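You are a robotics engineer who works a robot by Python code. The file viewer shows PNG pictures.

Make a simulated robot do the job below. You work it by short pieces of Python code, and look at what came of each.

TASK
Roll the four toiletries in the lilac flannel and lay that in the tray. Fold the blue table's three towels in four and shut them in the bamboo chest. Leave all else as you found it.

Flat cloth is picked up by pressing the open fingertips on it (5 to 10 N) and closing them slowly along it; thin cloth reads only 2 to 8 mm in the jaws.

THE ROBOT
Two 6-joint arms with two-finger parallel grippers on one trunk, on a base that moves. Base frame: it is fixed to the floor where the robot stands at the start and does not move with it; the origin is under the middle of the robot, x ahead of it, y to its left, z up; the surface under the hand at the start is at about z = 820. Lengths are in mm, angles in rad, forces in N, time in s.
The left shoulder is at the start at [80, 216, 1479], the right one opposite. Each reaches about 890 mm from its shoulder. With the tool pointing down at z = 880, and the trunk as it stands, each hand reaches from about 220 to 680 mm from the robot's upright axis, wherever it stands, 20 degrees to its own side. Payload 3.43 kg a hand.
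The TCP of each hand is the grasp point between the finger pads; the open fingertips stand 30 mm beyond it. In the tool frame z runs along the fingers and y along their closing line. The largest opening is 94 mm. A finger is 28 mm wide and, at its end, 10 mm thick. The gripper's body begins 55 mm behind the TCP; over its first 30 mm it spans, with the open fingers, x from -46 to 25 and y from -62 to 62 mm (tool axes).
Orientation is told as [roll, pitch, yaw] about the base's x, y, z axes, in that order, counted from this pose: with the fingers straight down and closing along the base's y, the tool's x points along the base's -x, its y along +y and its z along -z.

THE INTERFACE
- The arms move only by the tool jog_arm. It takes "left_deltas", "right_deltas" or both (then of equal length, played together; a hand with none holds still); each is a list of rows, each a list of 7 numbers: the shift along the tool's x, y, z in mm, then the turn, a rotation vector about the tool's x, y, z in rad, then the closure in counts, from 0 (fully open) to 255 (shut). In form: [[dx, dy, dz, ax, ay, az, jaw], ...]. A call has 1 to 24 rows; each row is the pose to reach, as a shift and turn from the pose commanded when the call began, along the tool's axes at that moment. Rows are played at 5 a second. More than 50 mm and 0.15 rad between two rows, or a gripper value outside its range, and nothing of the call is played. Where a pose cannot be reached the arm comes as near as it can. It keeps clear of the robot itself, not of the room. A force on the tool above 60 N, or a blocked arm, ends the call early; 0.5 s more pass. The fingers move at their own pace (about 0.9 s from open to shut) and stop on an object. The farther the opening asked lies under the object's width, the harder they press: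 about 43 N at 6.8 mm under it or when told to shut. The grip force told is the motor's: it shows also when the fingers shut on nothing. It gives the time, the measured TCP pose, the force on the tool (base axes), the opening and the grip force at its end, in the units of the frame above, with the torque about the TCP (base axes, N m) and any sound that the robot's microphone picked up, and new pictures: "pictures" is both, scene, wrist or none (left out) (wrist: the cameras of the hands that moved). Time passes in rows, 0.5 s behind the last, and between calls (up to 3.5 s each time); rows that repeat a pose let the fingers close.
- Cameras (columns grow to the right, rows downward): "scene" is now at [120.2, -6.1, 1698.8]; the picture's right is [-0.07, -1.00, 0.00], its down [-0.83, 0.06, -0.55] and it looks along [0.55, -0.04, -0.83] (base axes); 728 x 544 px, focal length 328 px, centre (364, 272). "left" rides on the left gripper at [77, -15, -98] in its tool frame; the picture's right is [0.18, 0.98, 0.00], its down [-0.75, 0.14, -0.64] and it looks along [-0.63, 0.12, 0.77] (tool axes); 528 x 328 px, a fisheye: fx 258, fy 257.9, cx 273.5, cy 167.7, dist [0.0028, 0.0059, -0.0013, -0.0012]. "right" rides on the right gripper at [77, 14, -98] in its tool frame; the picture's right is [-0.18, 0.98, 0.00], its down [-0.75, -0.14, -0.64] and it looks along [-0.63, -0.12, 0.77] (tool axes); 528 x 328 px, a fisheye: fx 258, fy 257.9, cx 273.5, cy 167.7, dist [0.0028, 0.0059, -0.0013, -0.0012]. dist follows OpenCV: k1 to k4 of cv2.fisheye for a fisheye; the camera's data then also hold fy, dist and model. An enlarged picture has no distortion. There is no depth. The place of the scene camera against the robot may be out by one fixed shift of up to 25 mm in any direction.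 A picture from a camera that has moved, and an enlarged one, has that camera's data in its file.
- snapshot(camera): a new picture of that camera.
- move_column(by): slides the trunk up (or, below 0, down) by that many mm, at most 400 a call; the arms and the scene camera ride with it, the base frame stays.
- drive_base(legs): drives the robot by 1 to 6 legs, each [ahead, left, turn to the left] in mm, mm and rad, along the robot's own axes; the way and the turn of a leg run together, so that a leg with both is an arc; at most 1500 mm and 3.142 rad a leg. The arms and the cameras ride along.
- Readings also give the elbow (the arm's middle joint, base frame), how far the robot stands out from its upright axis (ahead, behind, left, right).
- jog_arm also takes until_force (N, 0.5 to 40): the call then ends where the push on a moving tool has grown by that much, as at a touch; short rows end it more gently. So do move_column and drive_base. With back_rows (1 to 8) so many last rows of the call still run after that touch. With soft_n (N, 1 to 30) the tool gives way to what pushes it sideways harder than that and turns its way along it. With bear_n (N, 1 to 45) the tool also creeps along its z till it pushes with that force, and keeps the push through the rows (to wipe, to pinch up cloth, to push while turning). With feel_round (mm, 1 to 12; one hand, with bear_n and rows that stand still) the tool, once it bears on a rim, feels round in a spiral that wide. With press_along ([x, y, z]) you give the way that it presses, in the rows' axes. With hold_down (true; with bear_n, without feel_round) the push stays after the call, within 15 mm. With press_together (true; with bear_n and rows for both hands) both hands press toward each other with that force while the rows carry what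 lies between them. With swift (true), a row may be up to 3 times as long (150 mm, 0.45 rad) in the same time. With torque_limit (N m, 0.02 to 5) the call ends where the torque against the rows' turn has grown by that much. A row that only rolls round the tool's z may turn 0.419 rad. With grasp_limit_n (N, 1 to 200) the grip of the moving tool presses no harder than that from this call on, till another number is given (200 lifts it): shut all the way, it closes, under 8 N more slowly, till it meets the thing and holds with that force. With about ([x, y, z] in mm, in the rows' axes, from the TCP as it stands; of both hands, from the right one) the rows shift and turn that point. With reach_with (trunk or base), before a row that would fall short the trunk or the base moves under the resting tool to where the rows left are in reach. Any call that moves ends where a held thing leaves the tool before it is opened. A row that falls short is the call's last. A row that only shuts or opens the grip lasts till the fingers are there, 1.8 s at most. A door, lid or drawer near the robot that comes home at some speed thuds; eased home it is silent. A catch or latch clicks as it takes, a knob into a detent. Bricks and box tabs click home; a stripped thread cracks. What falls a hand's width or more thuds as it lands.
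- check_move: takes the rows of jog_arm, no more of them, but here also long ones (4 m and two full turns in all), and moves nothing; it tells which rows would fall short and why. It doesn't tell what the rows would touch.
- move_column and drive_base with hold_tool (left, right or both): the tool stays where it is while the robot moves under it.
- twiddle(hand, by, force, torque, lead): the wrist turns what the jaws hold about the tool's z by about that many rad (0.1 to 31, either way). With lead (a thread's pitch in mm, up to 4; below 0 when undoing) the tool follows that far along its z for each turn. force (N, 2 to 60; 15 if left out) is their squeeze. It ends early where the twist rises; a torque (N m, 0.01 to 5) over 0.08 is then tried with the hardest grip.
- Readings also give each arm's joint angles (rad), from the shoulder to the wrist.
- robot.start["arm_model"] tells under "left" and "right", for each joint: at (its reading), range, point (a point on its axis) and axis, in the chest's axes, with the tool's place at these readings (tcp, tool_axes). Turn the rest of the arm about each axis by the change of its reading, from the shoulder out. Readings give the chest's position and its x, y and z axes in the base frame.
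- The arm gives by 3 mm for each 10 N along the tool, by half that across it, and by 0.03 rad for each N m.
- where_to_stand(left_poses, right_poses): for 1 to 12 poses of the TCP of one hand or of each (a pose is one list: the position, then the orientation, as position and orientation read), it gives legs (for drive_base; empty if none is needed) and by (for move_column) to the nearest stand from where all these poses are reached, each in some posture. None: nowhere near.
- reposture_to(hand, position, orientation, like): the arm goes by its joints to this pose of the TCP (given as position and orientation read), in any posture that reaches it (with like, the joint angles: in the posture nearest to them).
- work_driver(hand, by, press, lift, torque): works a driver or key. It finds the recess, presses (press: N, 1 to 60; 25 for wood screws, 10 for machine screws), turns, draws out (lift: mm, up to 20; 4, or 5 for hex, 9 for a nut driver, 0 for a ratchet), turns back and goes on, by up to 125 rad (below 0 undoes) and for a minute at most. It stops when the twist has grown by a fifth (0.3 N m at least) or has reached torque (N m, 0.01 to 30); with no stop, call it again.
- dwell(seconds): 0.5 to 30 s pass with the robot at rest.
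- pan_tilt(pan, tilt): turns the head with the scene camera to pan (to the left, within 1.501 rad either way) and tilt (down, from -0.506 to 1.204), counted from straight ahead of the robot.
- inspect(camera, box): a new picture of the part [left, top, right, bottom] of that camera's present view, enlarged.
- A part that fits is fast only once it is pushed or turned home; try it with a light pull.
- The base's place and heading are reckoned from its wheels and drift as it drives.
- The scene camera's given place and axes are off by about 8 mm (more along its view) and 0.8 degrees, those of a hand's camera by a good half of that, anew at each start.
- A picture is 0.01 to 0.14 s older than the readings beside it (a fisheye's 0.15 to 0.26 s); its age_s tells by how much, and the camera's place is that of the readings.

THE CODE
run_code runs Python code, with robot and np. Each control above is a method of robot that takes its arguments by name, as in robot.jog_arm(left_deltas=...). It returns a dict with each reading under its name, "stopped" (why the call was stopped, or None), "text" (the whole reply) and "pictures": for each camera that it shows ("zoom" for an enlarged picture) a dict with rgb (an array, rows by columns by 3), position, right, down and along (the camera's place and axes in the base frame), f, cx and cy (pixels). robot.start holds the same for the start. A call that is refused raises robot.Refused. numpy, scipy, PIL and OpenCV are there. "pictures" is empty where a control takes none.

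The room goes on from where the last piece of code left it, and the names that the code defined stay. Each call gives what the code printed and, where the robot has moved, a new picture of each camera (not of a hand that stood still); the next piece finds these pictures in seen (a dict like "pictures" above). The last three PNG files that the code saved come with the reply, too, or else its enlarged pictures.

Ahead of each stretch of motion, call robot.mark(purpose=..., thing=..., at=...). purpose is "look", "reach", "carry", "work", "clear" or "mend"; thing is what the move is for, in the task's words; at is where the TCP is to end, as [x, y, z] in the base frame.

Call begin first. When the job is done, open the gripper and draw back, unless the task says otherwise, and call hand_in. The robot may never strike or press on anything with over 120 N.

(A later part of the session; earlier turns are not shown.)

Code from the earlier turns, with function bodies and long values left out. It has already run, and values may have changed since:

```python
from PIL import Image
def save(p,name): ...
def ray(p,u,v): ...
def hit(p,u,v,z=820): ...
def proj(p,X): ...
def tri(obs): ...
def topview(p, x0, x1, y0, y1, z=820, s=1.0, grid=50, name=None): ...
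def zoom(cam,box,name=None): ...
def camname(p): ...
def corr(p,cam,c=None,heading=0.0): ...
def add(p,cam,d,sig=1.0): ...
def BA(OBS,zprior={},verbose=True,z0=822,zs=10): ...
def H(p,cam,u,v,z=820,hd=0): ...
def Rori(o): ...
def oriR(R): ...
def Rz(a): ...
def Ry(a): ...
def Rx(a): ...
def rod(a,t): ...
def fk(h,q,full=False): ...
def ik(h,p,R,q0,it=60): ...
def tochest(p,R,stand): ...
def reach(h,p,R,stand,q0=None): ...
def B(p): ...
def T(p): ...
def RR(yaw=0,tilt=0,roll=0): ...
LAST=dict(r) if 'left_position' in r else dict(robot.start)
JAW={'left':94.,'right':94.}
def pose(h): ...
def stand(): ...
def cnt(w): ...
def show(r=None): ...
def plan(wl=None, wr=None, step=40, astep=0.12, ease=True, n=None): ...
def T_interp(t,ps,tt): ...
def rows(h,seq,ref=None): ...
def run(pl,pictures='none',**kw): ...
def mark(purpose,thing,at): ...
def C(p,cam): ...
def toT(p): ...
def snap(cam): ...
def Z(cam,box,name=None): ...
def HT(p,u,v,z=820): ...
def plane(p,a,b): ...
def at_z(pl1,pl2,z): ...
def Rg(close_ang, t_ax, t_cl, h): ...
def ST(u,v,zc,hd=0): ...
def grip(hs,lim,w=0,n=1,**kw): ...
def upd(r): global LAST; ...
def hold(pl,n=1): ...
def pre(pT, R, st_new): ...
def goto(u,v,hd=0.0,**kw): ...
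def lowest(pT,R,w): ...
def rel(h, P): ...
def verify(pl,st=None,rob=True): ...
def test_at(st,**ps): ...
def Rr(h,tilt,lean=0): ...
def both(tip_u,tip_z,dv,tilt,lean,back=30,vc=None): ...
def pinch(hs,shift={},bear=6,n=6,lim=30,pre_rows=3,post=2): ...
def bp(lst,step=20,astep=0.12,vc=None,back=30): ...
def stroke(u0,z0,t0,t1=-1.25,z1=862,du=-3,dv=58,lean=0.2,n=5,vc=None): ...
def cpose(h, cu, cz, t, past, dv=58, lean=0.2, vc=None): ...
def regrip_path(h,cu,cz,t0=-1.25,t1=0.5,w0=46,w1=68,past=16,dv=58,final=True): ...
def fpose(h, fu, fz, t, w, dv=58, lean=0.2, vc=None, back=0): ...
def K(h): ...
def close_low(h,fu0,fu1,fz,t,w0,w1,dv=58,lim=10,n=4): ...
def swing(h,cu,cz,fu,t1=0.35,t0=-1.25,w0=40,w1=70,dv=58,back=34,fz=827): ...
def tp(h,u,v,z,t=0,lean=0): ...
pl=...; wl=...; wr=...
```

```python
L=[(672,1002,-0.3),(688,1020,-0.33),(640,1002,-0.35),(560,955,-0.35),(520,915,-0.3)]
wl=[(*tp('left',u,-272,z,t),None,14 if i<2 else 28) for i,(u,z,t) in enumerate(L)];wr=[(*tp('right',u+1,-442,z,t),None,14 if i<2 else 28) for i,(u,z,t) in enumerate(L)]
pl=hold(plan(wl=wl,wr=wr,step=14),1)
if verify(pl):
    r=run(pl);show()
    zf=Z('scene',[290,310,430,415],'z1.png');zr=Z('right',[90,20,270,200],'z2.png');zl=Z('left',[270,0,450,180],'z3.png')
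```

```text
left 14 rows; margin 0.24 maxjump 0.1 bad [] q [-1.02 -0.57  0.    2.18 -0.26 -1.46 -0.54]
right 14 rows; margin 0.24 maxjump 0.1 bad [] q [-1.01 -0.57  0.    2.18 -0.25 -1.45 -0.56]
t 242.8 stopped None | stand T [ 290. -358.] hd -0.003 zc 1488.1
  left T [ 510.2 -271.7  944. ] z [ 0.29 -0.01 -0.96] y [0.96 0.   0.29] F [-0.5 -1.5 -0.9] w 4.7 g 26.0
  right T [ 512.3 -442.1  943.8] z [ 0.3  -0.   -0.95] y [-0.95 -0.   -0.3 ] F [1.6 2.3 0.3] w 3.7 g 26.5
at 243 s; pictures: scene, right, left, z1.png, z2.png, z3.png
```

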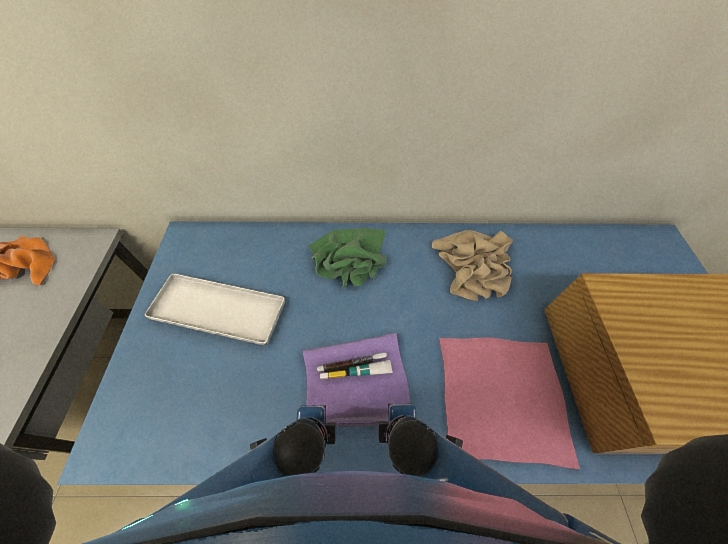

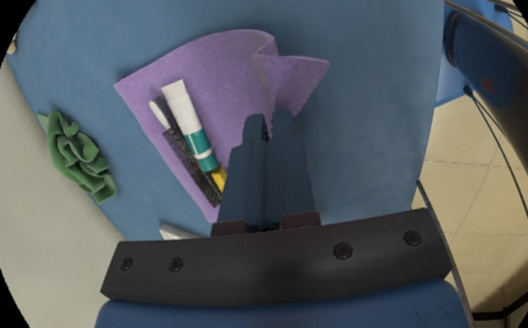

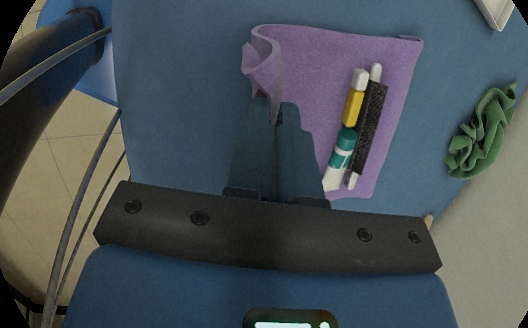

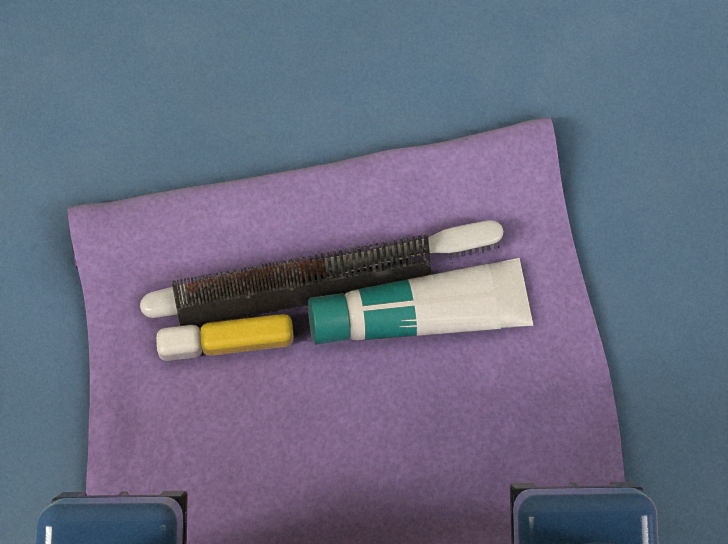

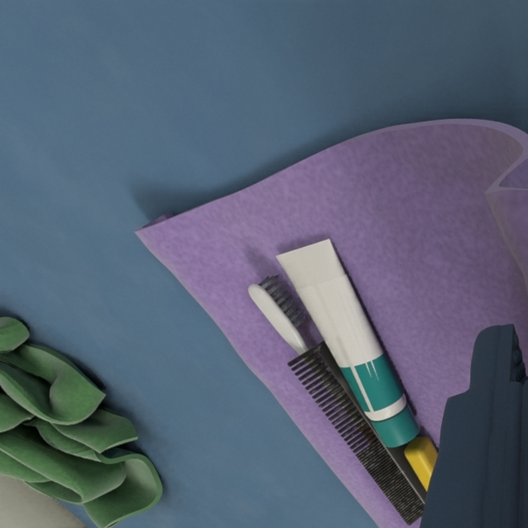

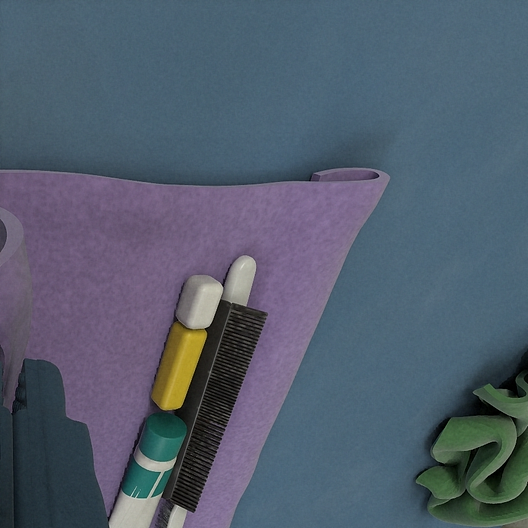

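```python
topview(zf,580,780,-520,-200,z=830,s=2.6,grid=20,name='z3.png')
mark('mend','lilac flannel',tp('right',392,-442,850,0)[0])
pl=hold(plan(wl=[(*tp('left',480,-272,880,-0.15),None),(*tp('left',460,-272,848,0),None,14)],wr=[(*tp('right',480,-442,880,-0.15),None),(*tp('right',460,-442,848,0),None,14)],step=20))
if verify(pl):
    r=run(pl);show()
    r=goto(212,-358);show()
    zf=Z('scene',[280,300,440,420],'z1.png')
    topview(zf,480,780,-520,-200,z=830,s=2.2,grid=20,name='z2.png')
```

```text
left 8 rows; margin 0.39 maxjump 0.04 bad [] q [-0.97 -0.53  0.    1.98  0.   -1.45 -0.6 ]
right 8 rows; margin 0.4 maxjump 0.04 bad [] q [-0.96 -0.53  0.    1.99  0.   -1.45 -0.61]
t 244.7 stopped None | stand T [ 290. -358.] hd -0.003 zc 1488.1
  left T [ 461.4 -271.9  877.6] z [ 0.  0. -1.] y [ 1. -0.  0.] F [-4.1  0.7  0.5] w 4.3 g 25.5
  right T [ 460.7 -441.7  878.1] z [-0.    0.01 -1.  ] y [-1. -0.  0.] F [0.9 2.4 1.8] w 3.7 g 26.1
t 246.4 stopped None | stand T [ 215. -355.] hd 0.0 zc 1488.1
  left T [ 378.6 -272.5  878.7] z [ 0.01  0.   -1.  ] y [1.   0.   0.01] F [ 0.2 -3.6 -1.3] w 4.3 g 25.9
  right T [ 379.  -442.4  878.9] z [ 0.    0.01 -1.  ] y [-1. -0. -0.] F [-0.1  2.4  1. ] w 3.7 g 26.4
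at 246 s; pictures: scene, right, left, z3.png, z1.png, z2.png
```

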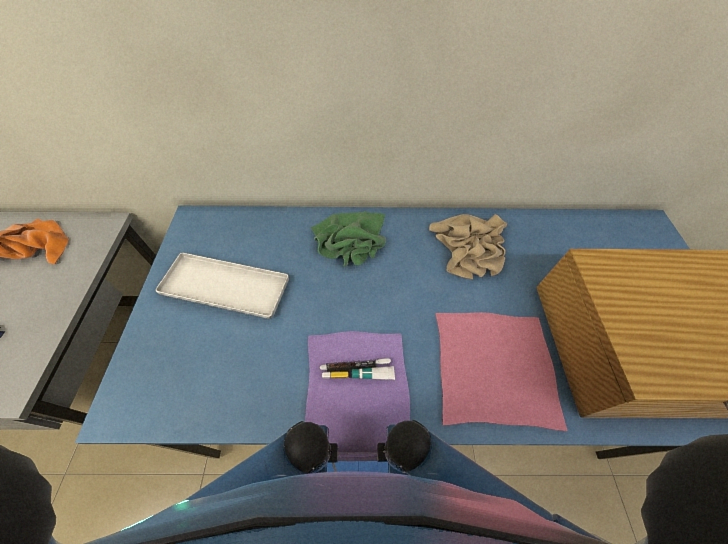

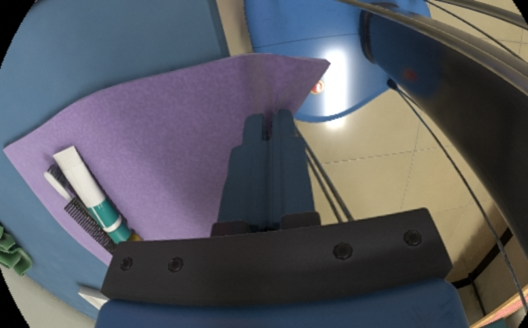

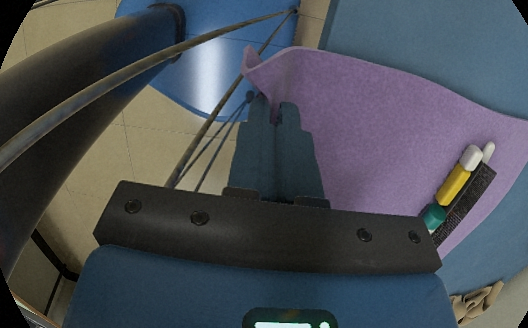

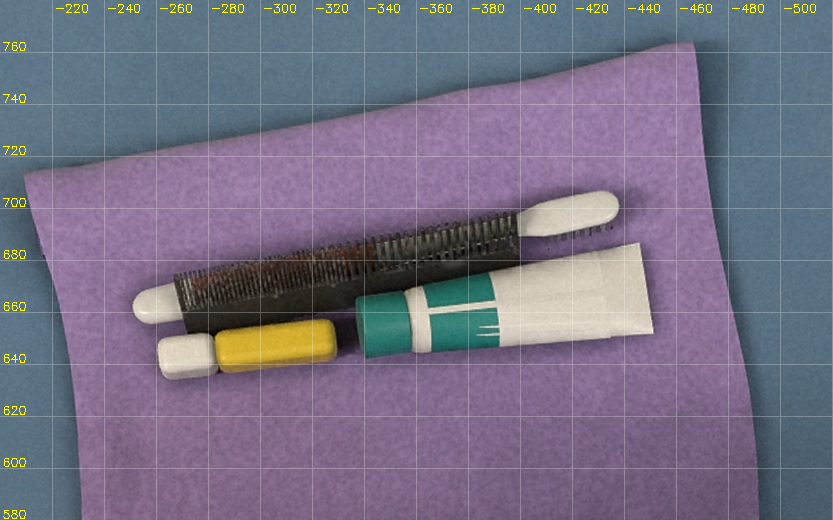

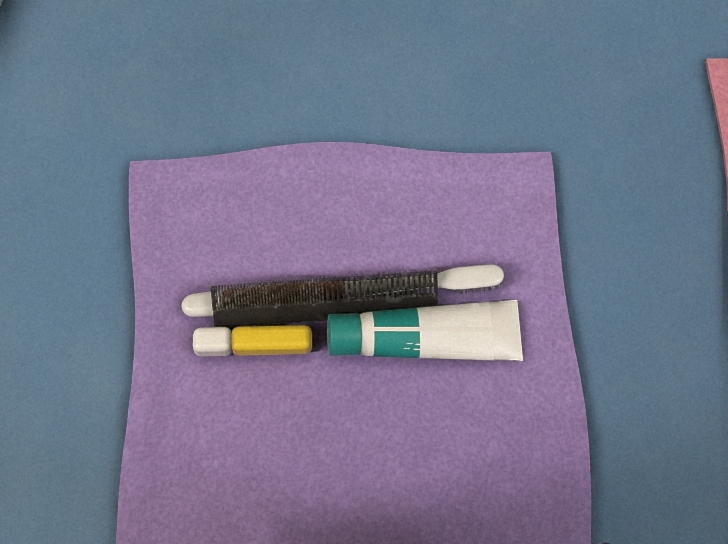

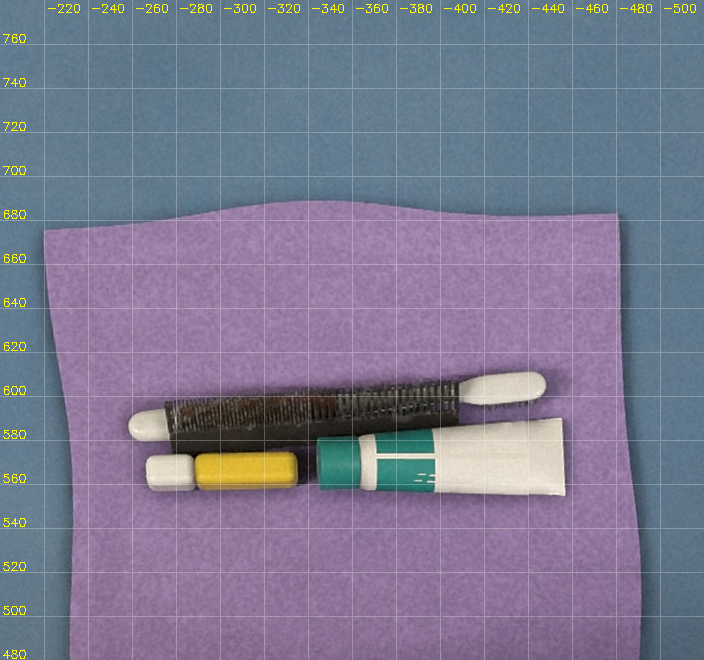

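```python
mark('reach','lilac flannel',tp('right',672,-438,823,0.08)[0])
wl=[(None,None,18),(None,None,18),(*tp('left',385,-272,880),20,15),(*tp('left',540,-271,895),24,40),(*tp('left',667,-270,860,0.08),24,35),(*tp('left',669,-270,838,0.08),24,12)]
wr=[(None,None,18),(None,None,18),(*tp('right',385,-442,880),20,15),(*tp('right',540,-440,895),24,40),(*tp('right',670,-438,860,0.08),24,35),(*tp('right',672,-438,838,0.08),24,12)]
pl=hold(plan(wl=wl,wr=wr,step=30),1)
if verify(pl):
    r=run(pl);show()
    sl=snap('left');sr=snap('right')
    Image.fromarray(np.hstack([topview(p,540,720,-500,-200,z=823,s=2.4,grid=20) for p in (sl,sr)])).save('z2.png')
```

```text
left 16 rows; margin 0.29 maxjump 0.16 bad [] q [-0.31  0.21  0.    1.26  0.02 -1.55 -1.26]
right 16 rows; margin 0.29 maxjump 0.16 bad [] q [-0.32  0.22  0.    1.24  0.03 -1.54 -1.25]
t 250.8 stopped None | stand T [ 215. -355.] hd 0.0 zc 1488.1
  left T [ 675.2 -269.5  866.1] z [-0.08 -0.   -1.  ] y [ 1.   -0.   -0.08] F [-0.1 -0.3 -0.5] w 24.2 g 0.1
  right T [ 677.9 -438.   865.7] z [-0.09  0.   -1.  ] y [-1.   -0.    0.09] F [-1.2  0.6  1.9] w 22.6 g 0.0
at 251 s; pictures: scene, right, left, z2.png
```

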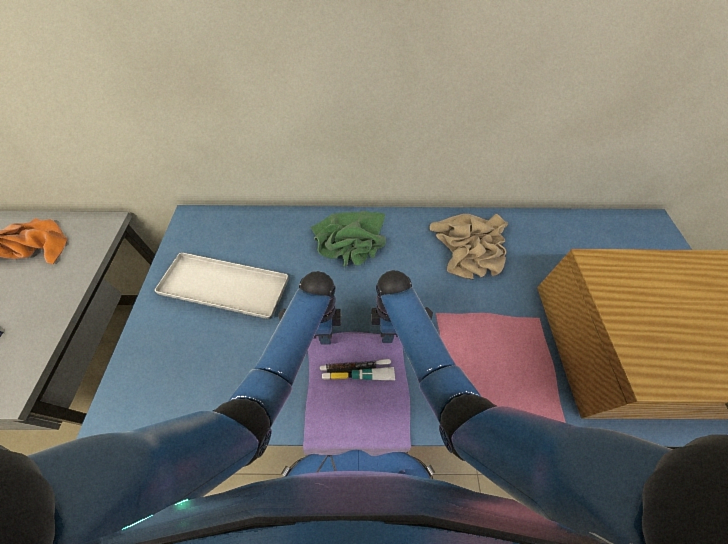

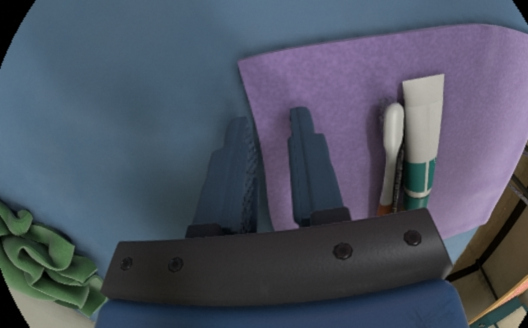

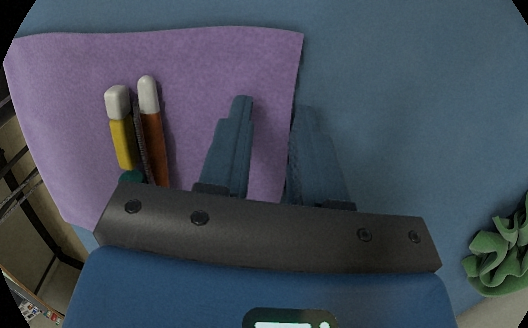

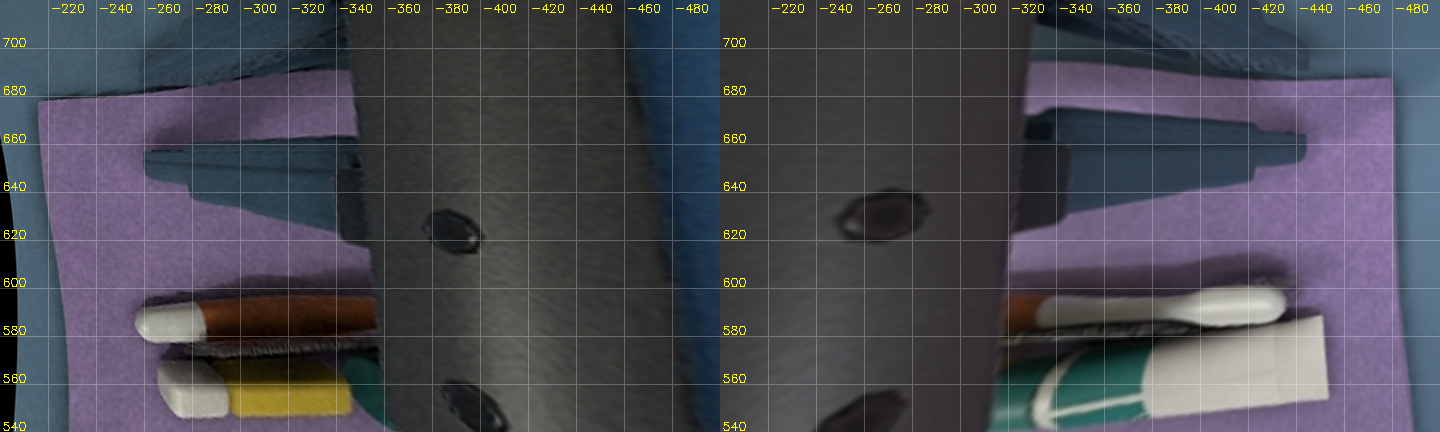

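```python
def edge_pinch(hs,dirs,t0=0.08,t1=0.15,bear=6,n=6,lim=30,frac=0.5):
    # dirs[h]: unit vector (table axes) pointing out of the cloth; tool leans so that the outer finger is lower
    pl={}
    for h in hs:
        p,R=pose(h);w=JAW[h];d=np.array([*dirs[h],0.]);tip=p+30*R[:,2];ax=B(np.cross([0,0,1],d));seq=[(p,R,w)]*3
        for i in range(1,n+1):
            f=i/n;Rn=rod(ax,(t1-t0)*f)@R;tn=tip-B(d)*w*frac*f
            seq.append((tn-30*Rn[:,2],Rn,w*(1-f)))
        pl[h]=seq+[seq[-1]]*2
    return run(pl,bear_n=bear,grasp_limit_n=lim)
mark('work','lilac flannel',tp('right',665,-438,823,0.15)[0])
r=run(hold(plan(wl=[(*tp('left',673,-270,825,0.08),25,6)],wr=[(*tp('right',677.5,-438,825,0.08),25,6)])));show()
r=edge_pinch(['left','right'],{'left':[1,0],'right':[1,0]});show()
zr=Z('right',[200,30,340,170],'z2.png');zl=Z('left',[205,20,345,160],'z3.png')
```

```text
t 252.0 stopped None | stand T [ 215. -355.] hd 0.0 zc 1488.1
  left T [ 675.  -270.7  855.1] z [-0.08  0.01 -1.  ] y [ 1.   -0.   -0.08] F [-0.3 -1.4  2. ] w 24.2 g 0.0
  right T [ 679.1 -437.9  854.7] z [-0.08  0.   -1.  ] y [-1.    0.01  0.08] F [0.1 0.1 1.6] w 25.7 g 0.1
t 254.8 stopped None | stand T [ 215. -355.] hd 0.0 zc 1488.1
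  left T [ 666.  -271.2  856.5] z [-0.15 -0.   -0.99] y [ 0.99  0.   -0.15] F [1.6 0.2 5.9] w 3.7 g 27.3
  right T [ 669.3 -437.5  852.6] z [-0.14 -0.   -0.99] y [-0.99  0.01  0.14] F [2.2 2.7 4.3] w 4.0 g 27.1
at 255 s; pictures: scene, right, left, z2.png, z3.png
```

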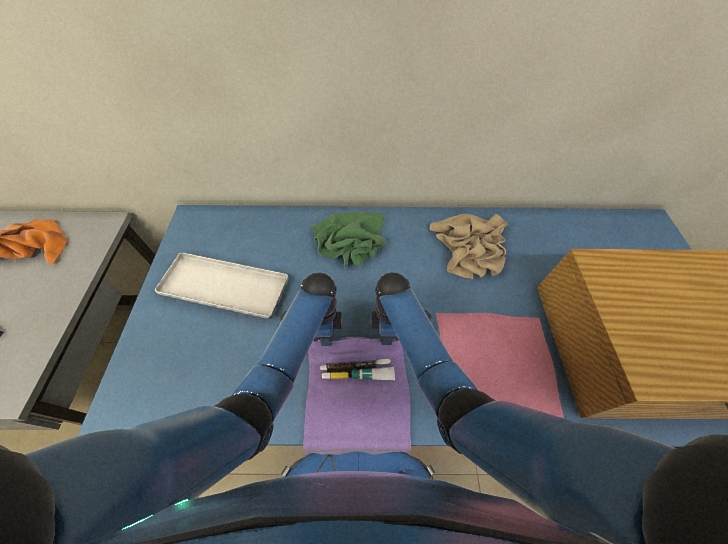

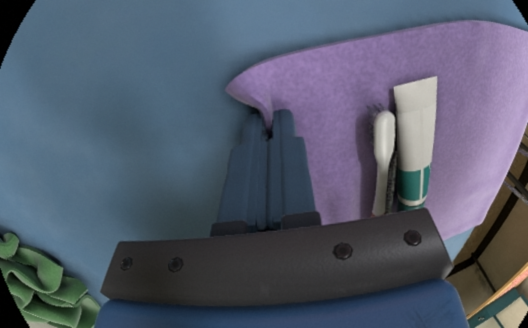

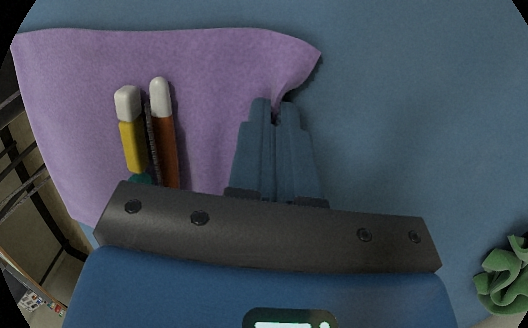

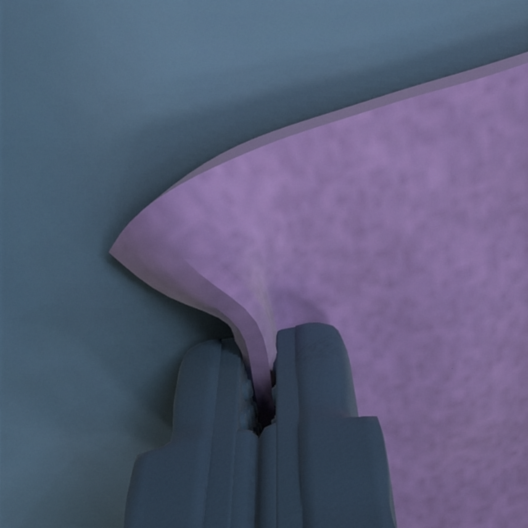

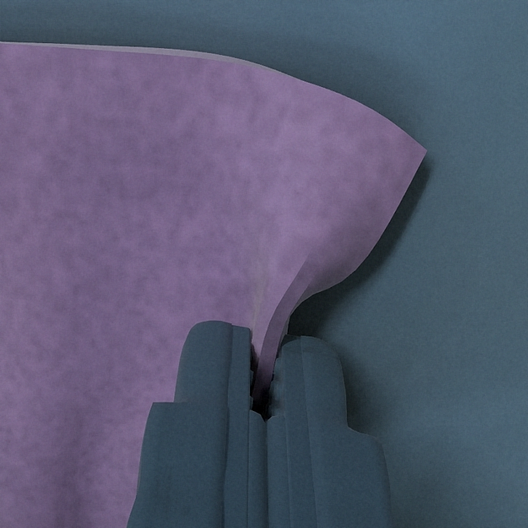

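```python
mark('work','lilac flannel',tp('right',682,-438,860,-0.45)[0])
L=[(672,831,0.1,8),(730,831,0,20),(786,831,-0.1,20)]
pl=hold(plan(wl=[(*tp('left',u,-271,z,t),None,s) for u,z,t,s in L],wr=[(*tp('right',u+3,-438,z,t),None,s) for u,z,t,s in L]))
if verify(pl):
    r=run(pl);show()
    zf=Z('scene',[290,275,430,380],'z1.png')
    topview(zf,640,820,-500,-200,z=830,s=2.6,grid=20,name='z2.png')
```

```text
left 9 rows; margin 0.45 maxjump 0.07 bad [] q [-0.27  0.45  0.    0.88 -0.03 -1.23 -1.29]
right 9 rows; margin 0.46 maxjump 0.08 bad [] q [-0.28  0.46  0.    0.85 -0.03 -1.22 -1.29]
t 256.8 stopped None | stand T [ 215. -355.] hd 0.0 zc 1488.0
  left T [ 781.3 -270.7  858.2] z [ 0.1  0.  -1. ] y [ 1.  -0.   0.1] F [-1.5 -0.1  3.4] w 3.4 g 26.0
  right T [ 785.9 -437.8  858. ] z [ 0.09  0.   -1.  ] y [-1.    0.   -0.09] F [ 0.3  0.7 -0.4] w 4.0 g 26.7
at 257 s; pictures: scene, right, left, z1.png, z2.png
```

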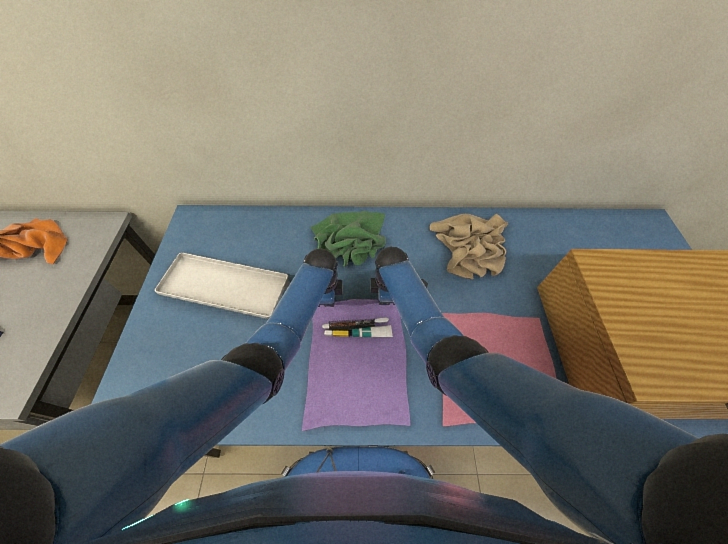

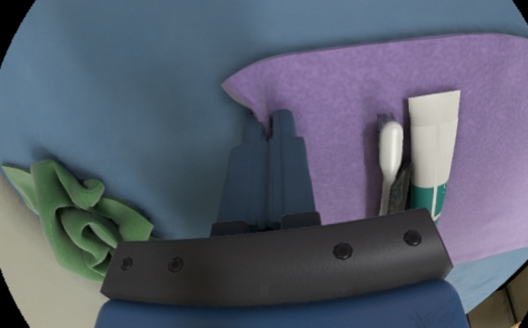

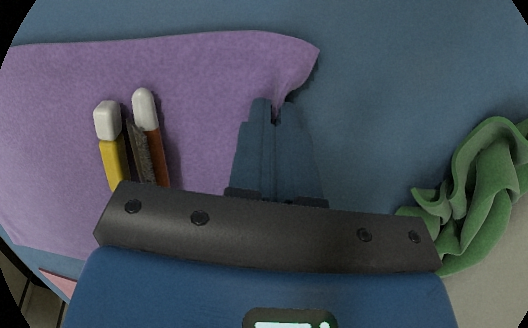

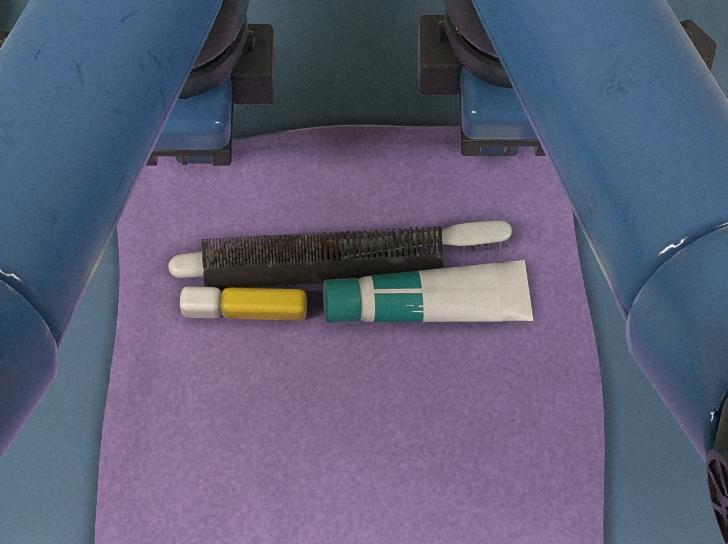

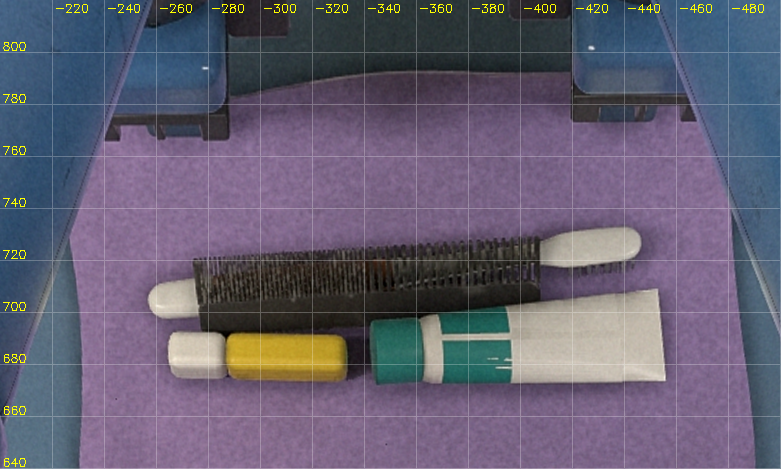

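```python
LL=[(772,858,-0.15),(742,882,-0.22),(708,882,-0.32),(682,866,-0.42),(670,847,-0.45)]
RL_=[(777,855,-0.15),(749,877,-0.22),(716,878,-0.32),(690,865,-0.42),(678,848,-0.45)]
pl=hold(plan(wl=[(*tp('left',u,-271,z,t),None) for u,z,t in LL],wr=[(*tp('right',u,-438,z,t),None) for u,z,t in RL_],step=13),1)
if verify(pl):
    r=run(pl);show()
    zf=Z('scene',[290,290,430,395],'z1.png')
```

```text
left 15 rows; margin 0.61 maxjump 0.11 bad [] q [-0.44 -0.12  0.    1.6  -0.21 -1.08 -1.07]
right 15 rows; margin 0.64 maxjump 0.11 bad [] q [-0.44 -0.1   0.    1.58 -0.21 -1.08 -1.07]
t 260.2 stopped None | stand T [ 215. -355.] hd 0.0 zc 1488.1
  left T [ 657.2 -271.2  874.3] z [ 0.44 -0.   -0.9 ] y [0.9  0.   0.44] F [ 0.2 -0.4  3.6] w 3.4 g 26.5
  right T [ 664.  -438.5  874.1] z [ 0.44  0.   -0.9 ] y [-0.9  -0.01 -0.44] F [-1.3  2.1  1.9] w 4.0 g 26.0
at 260 s; pictures: scene, right, left, z1.png
```

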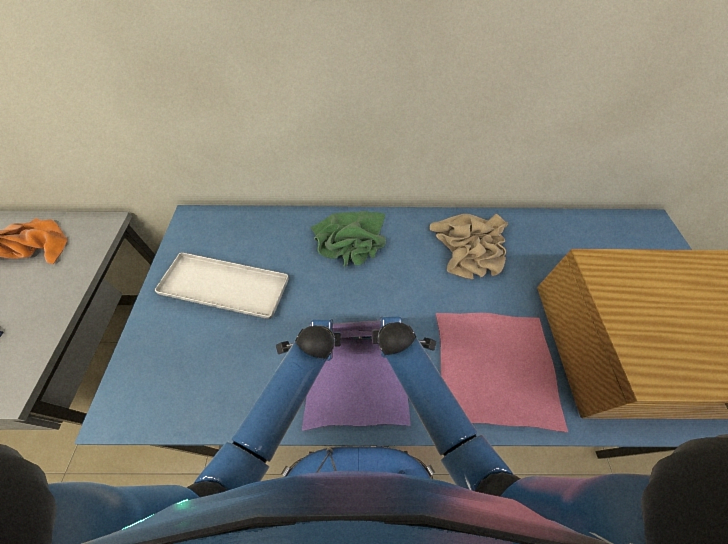

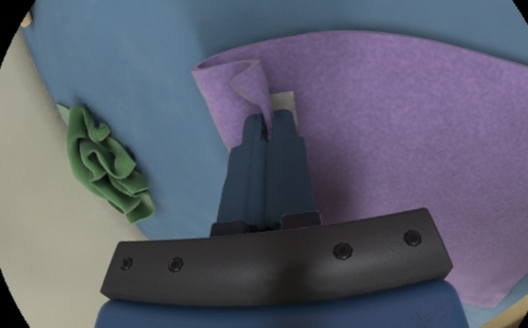

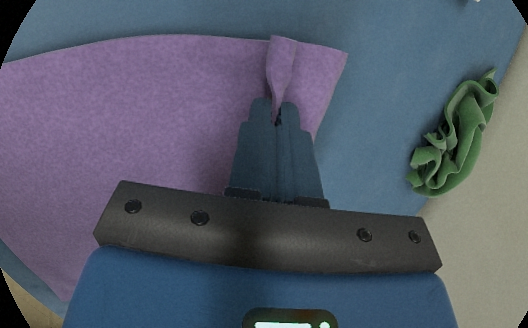

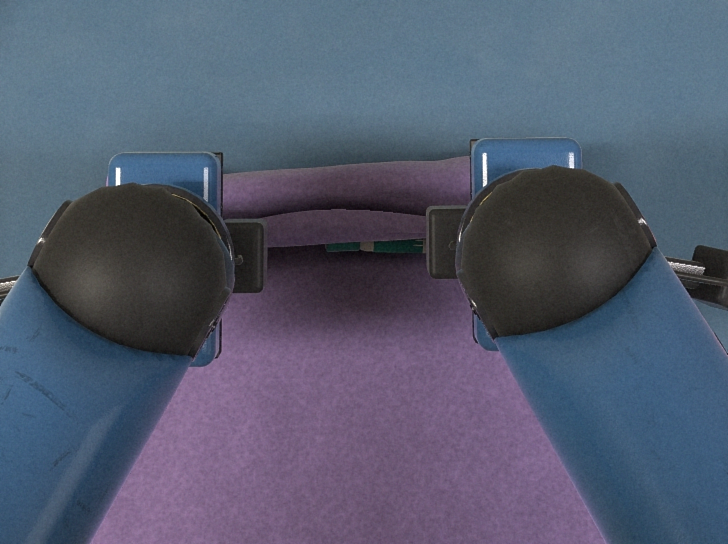

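```python
sc=snap('scene');print([HT(sc,*a,823) for a in ((303,430),(322,428),(390,425),(411,425))])
mark('reach','lilac flannel',tp('right',455,-444,823,-0.08)[0])
wl=[(None,None,15),(None,None,15),(*tp('left',652,-271,848,-0.45),15,8),(*tp('left',625,-272,872,-0.4),20,15),(*tp('left',520,-274,880,-0.2),24),(*tp('left',458,-276,858,-0.08),24,25),(*tp('left',455,-276,840,-0.08),24,10)]
wr=[(None,None,15),(None,None,15),(*tp('right',660,-438,849,-0.45),15,8),(*tp('right',632,-439,872,-0.4),20,15),(*tp('right',526,-442,880,-0.2),24),(*tp('right',464,-444,858,-0.08),24,25),(*tp('right',461,-444,840,-0.08),24,10)]
pl=hold(plan(wl=wl,wr=wr,step=30),1)
if verify(pl):
    r=run(pl);show()
    zf=Z('scene',[290,290,430,395],'z1.png')
    sl=snap('left');sr=snap('right')
    Image.fromarray(np.hstack([topview(p,400,760,-510,-200,z=823,s=2.0,grid=20) for p in (sl,sr)])).save('z2.png')
    topview(zf,620,770,-500,-200,z=835,s=2.6,grid=20,name='z3.png')
```

```text
[array([ 437.3, -228.4,  823. ]), array([ 441.8, -274. ,  823. ]), array([ 448.8, -439.5,  823. ]), array([ 448.9, -490.8,  823. ])]
left 16 rows; margin 0.54 maxjump 0.07 bad [] q [-0.75 -0.42  0.    1.89 -0.05 -1.41 -0.81]
right 16 rows; margin 0.54 maxjump 0.07 bad [] q [-0.7  -0.42  0.    1.89 -0.05 -1.41 -0.86]
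t 269.2 stopped None | stand T [ 215. -355.] hd 0.0 zc 1488.1
  left T [ 452.5 -275.5  868.4] z [ 0.08  0.01 -1.  ] y [ 1.   -0.    0.08] F [-1.9  1.5  0.8] w 23.6 g 0.1
  right T [ 459.2 -443.6  868.9] z [ 0.09 -0.   -1.  ] y [-1.    0.   -0.09] F [0.6 0.9 0.7] w 25.1 g 0.0
at 269 s; pictures: scene, right, left, z1.png, z2.png, z3.png
```

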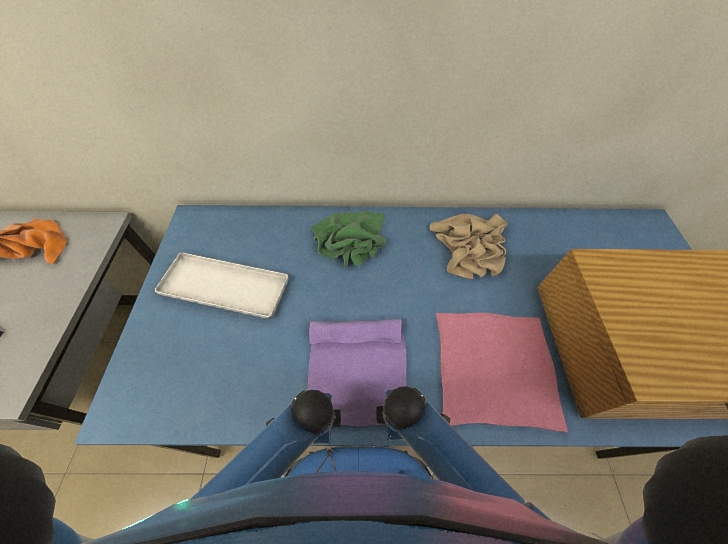

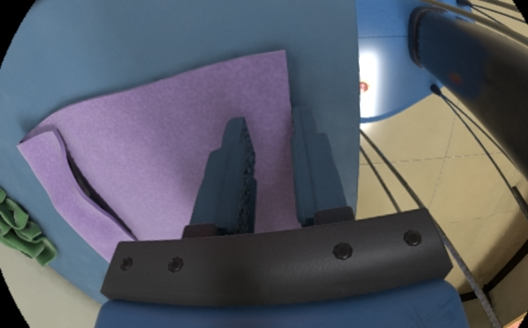

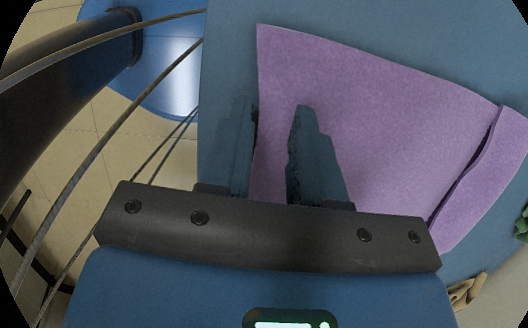

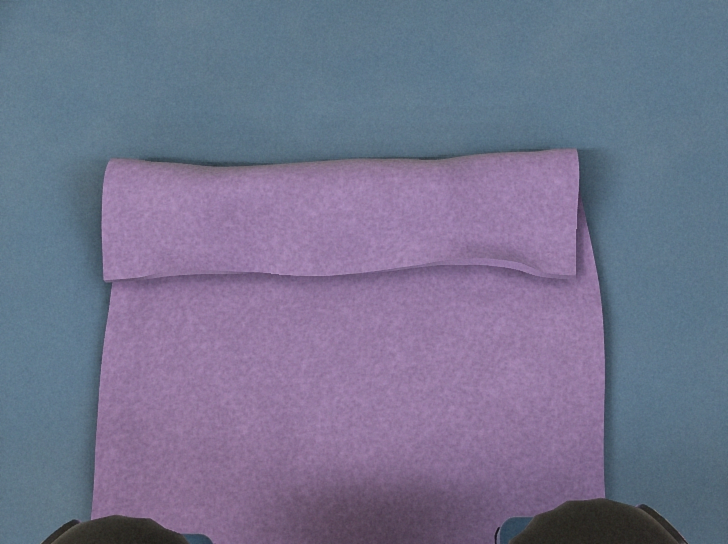

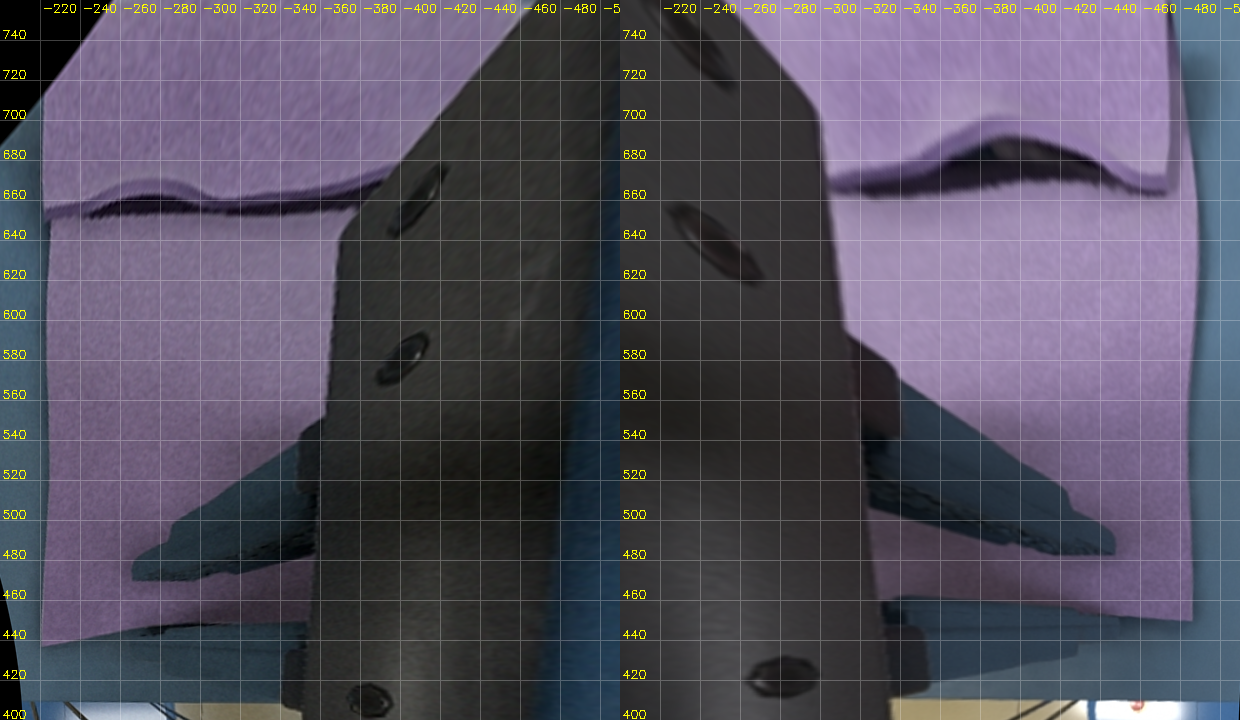

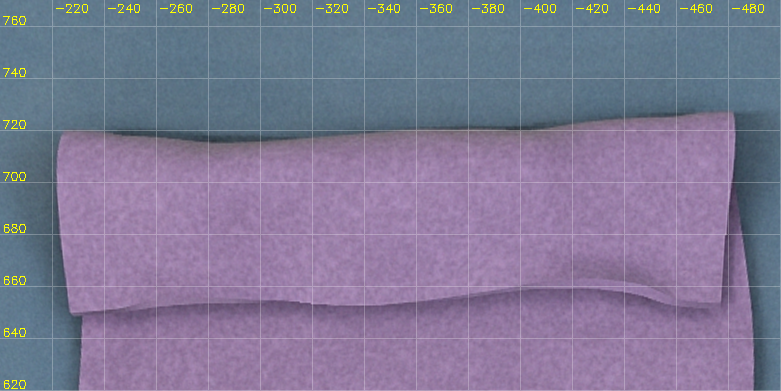

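```python
mark('work','lilac flannel',tp('right',798,-440,832,-0.05)[0])
r=run(hold(plan(wl=[(*tp('left',457.5,-276,825,-0.08),25,6)],wr=[(*tp('right',462.5,-444,825,-0.08),25,6)])));show()
r=edge_pinch(['left','right'],{'left':[-1,0],'right':[-1,0]});show()
if min(LAST['left_width'],LAST['right_width'])>2.5:
    L=[(486,885,-0.15),(550,958,-0.2),(650,992,-0.22),(738,958,-0.15),(785,885,-0.08),(796,834,-0.05)]
    wl=[(*tp('left',u,-276+i*1.2,z,t),None) for i,(u,z,t) in enumerate(L)];wr=[(*tp('right',u+3,-444+i*1.2,z-2*(0<i<5),t),None) for i,(u,z,t) in enumerate(L)]
    pl=hold(plan(wl=wl,wr=wr,step=24),1)
    if verify(pl): r=run(pl);show()
zf=Z('scene',[290,275,430,380],'z1.png')
topview(zf,620,830,-500,-200,z=835,s=2.4,grid=20,name='z3.png')
```

```text
t 270.2 stopped None | stand T [ 215. -355.] hd 0.0 zc 1488.1
  left T [ 455.  -276.2  854.8] z [ 0.08 -0.   -1.  ] y [ 1.   -0.    0.08] F [-0.5  0.8 -0.2] w 23.6 g 0.0
  right T [ 460.4 -444.1  855.5] z [ 0.08 -0.   -1.  ] y [-1.    0.   -0.08] F [0.1 1.8 1.4] w 25.1 g 0.0
t 273.0 stopped None | stand T [ 215. -355.] hd 0.0 zc 1488.1
  left T [ 464.8 -276.4  853.1] z [ 0.15 -0.   -0.99] y [0.99 0.   0.15] F [-3.5 -1.3  4.4] w 4.0 g 26.8
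  right T [ 470.2 -443.8  852.9] z [ 0.15  0.   -0.99] y [-0.99  0.01 -0.15] F [-2.6  1.1  6. ] w 4.0 g 26.7
left 23 rows; margin 0.21 maxjump 0.17 bad [] q [-0.26  0.54  0.    0.74 -0.01 -1.23 -1.31]
right 23 rows; margin 0.22 maxjump 0.18 bad [] q [-0.26  0.56  0.    0.7  -0.01 -1.21 -1.3 ]
t 278.1 stopped None | stand T [ 215. -355.] hd 0.0 zc 1488.0
  left T [ 794.9 -270.4  863.3] z [ 0.06  0.   -1.  ] y [ 1.   -0.    0.06] F [ 0.2  0.6 -0.5] w 4.0 g 27.2
  right T [ 797.8 -436.7  861.5] z [ 0.05 -0.   -1.  ] y [-1.   -0.01 -0.05] F [1.4 1.4 0.2] w 3.7 g 26.7
at 278 s; pictures: scene, right, left, z1.png, z3.png
```

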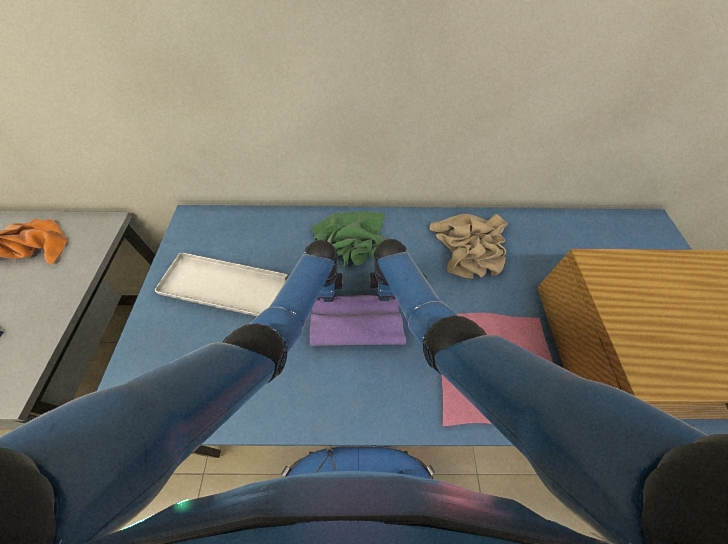

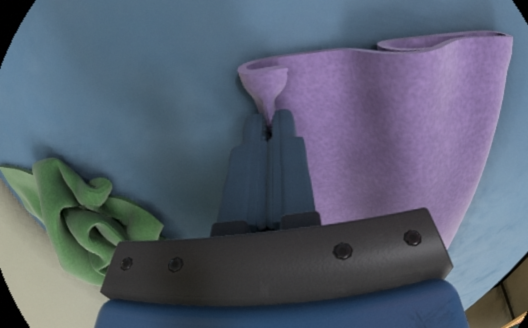

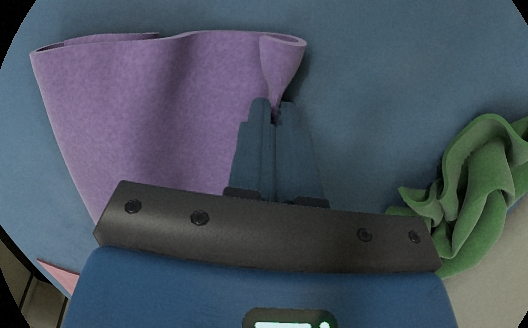

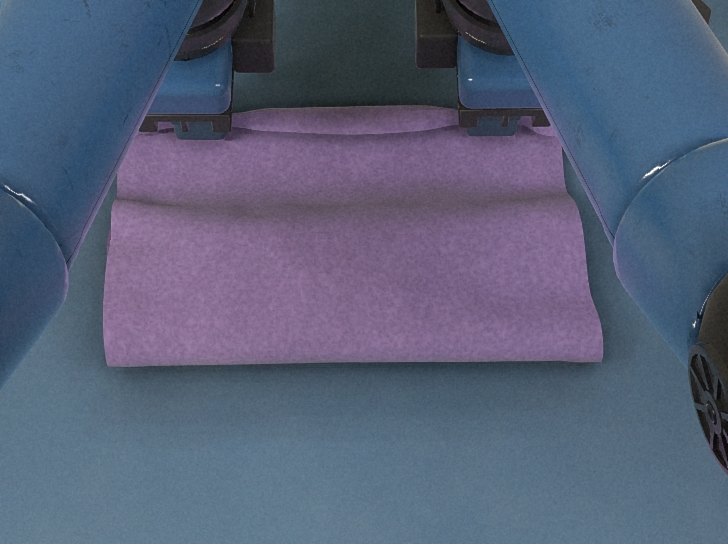

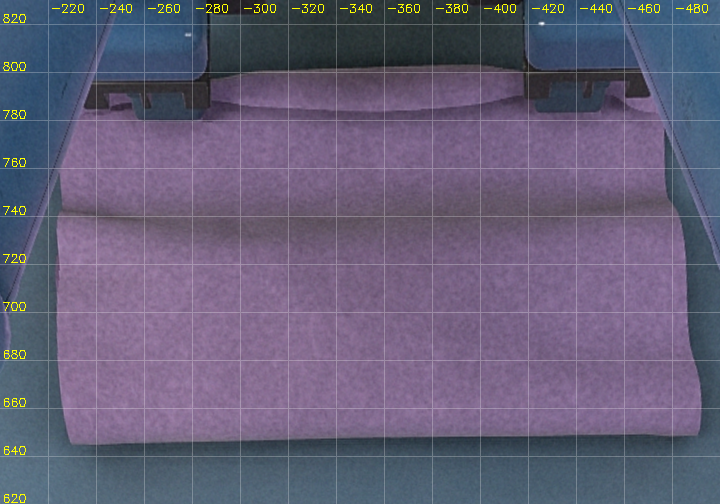

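```python
wl=[(*tp('left',814,-270,831,-0.12),None,8),(None,None,15),(None,None,15),(*tp('left',830,-270,832,-0.2),15,8),(*tp('left',822,-272,866,-0.2,0.05),22,15),(*tp('left',750,-288,892,-0.08,0.15),70),(*tp('left',695,-296,876,0,0.2),94)]
wr=[(*tp('right',817,-437,831,-0.12),None,8),(None,None,15),(None,None,15),(*tp('right',833,-437,832,-0.2),15,8),(*tp('right',825,-435,866,-0.2,0.05),22,15),(*tp('right',752,-420,892,-0.08,0.15),70),(*tp('right',696,-412,876,0,0.2),94)]
pl=hold(plan(wl=wl,wr=wr,step=30))
if verify(pl):
    mark('reach','lilac flannel',tp('right',696,-412,826,0,0.2)[0])
    r=run(pl);show()
    zf=Z('scene',[290,275,430,380],'z1.png')
    sl=snap('left');sr=snap('right')
    Image.fromarray(np.hstack([topview(p,620,860,-510,-200,z=832,s=2.2,grid=20) for p in (sl,sr)])).save('z2.png')
```

```text
left 14 rows; margin 0.47 maxjump 0.15 bad [] q [-0.26  0.18  0.    1.41  0.19 -1.54 -1.31]
right 14 rows; margin 0.47 maxjump 0.16 bad [] q [-0.27  0.18  0.    1.4   0.19 -1.53 -1.3 ]
t 281.4 stopped None | stand T [ 215. -355.] hd 0.0 zc 1488.1
  left T [ 696.1 -290.   905.5] z [-0.   -0.2  -0.98] y [ 1.    0.01 -0.  ] F [0.3 0.9 0.3] w 93.9 g 0.1
  right T [ 696.8 -418.   905.4] z [-0.    0.2  -0.98] y [-1.  0.  0.] F [2.2 1.3 1.7] w 93.9 g 0.0
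at 281 s; pictures: scene, right, left, z1.png, z2.png
```

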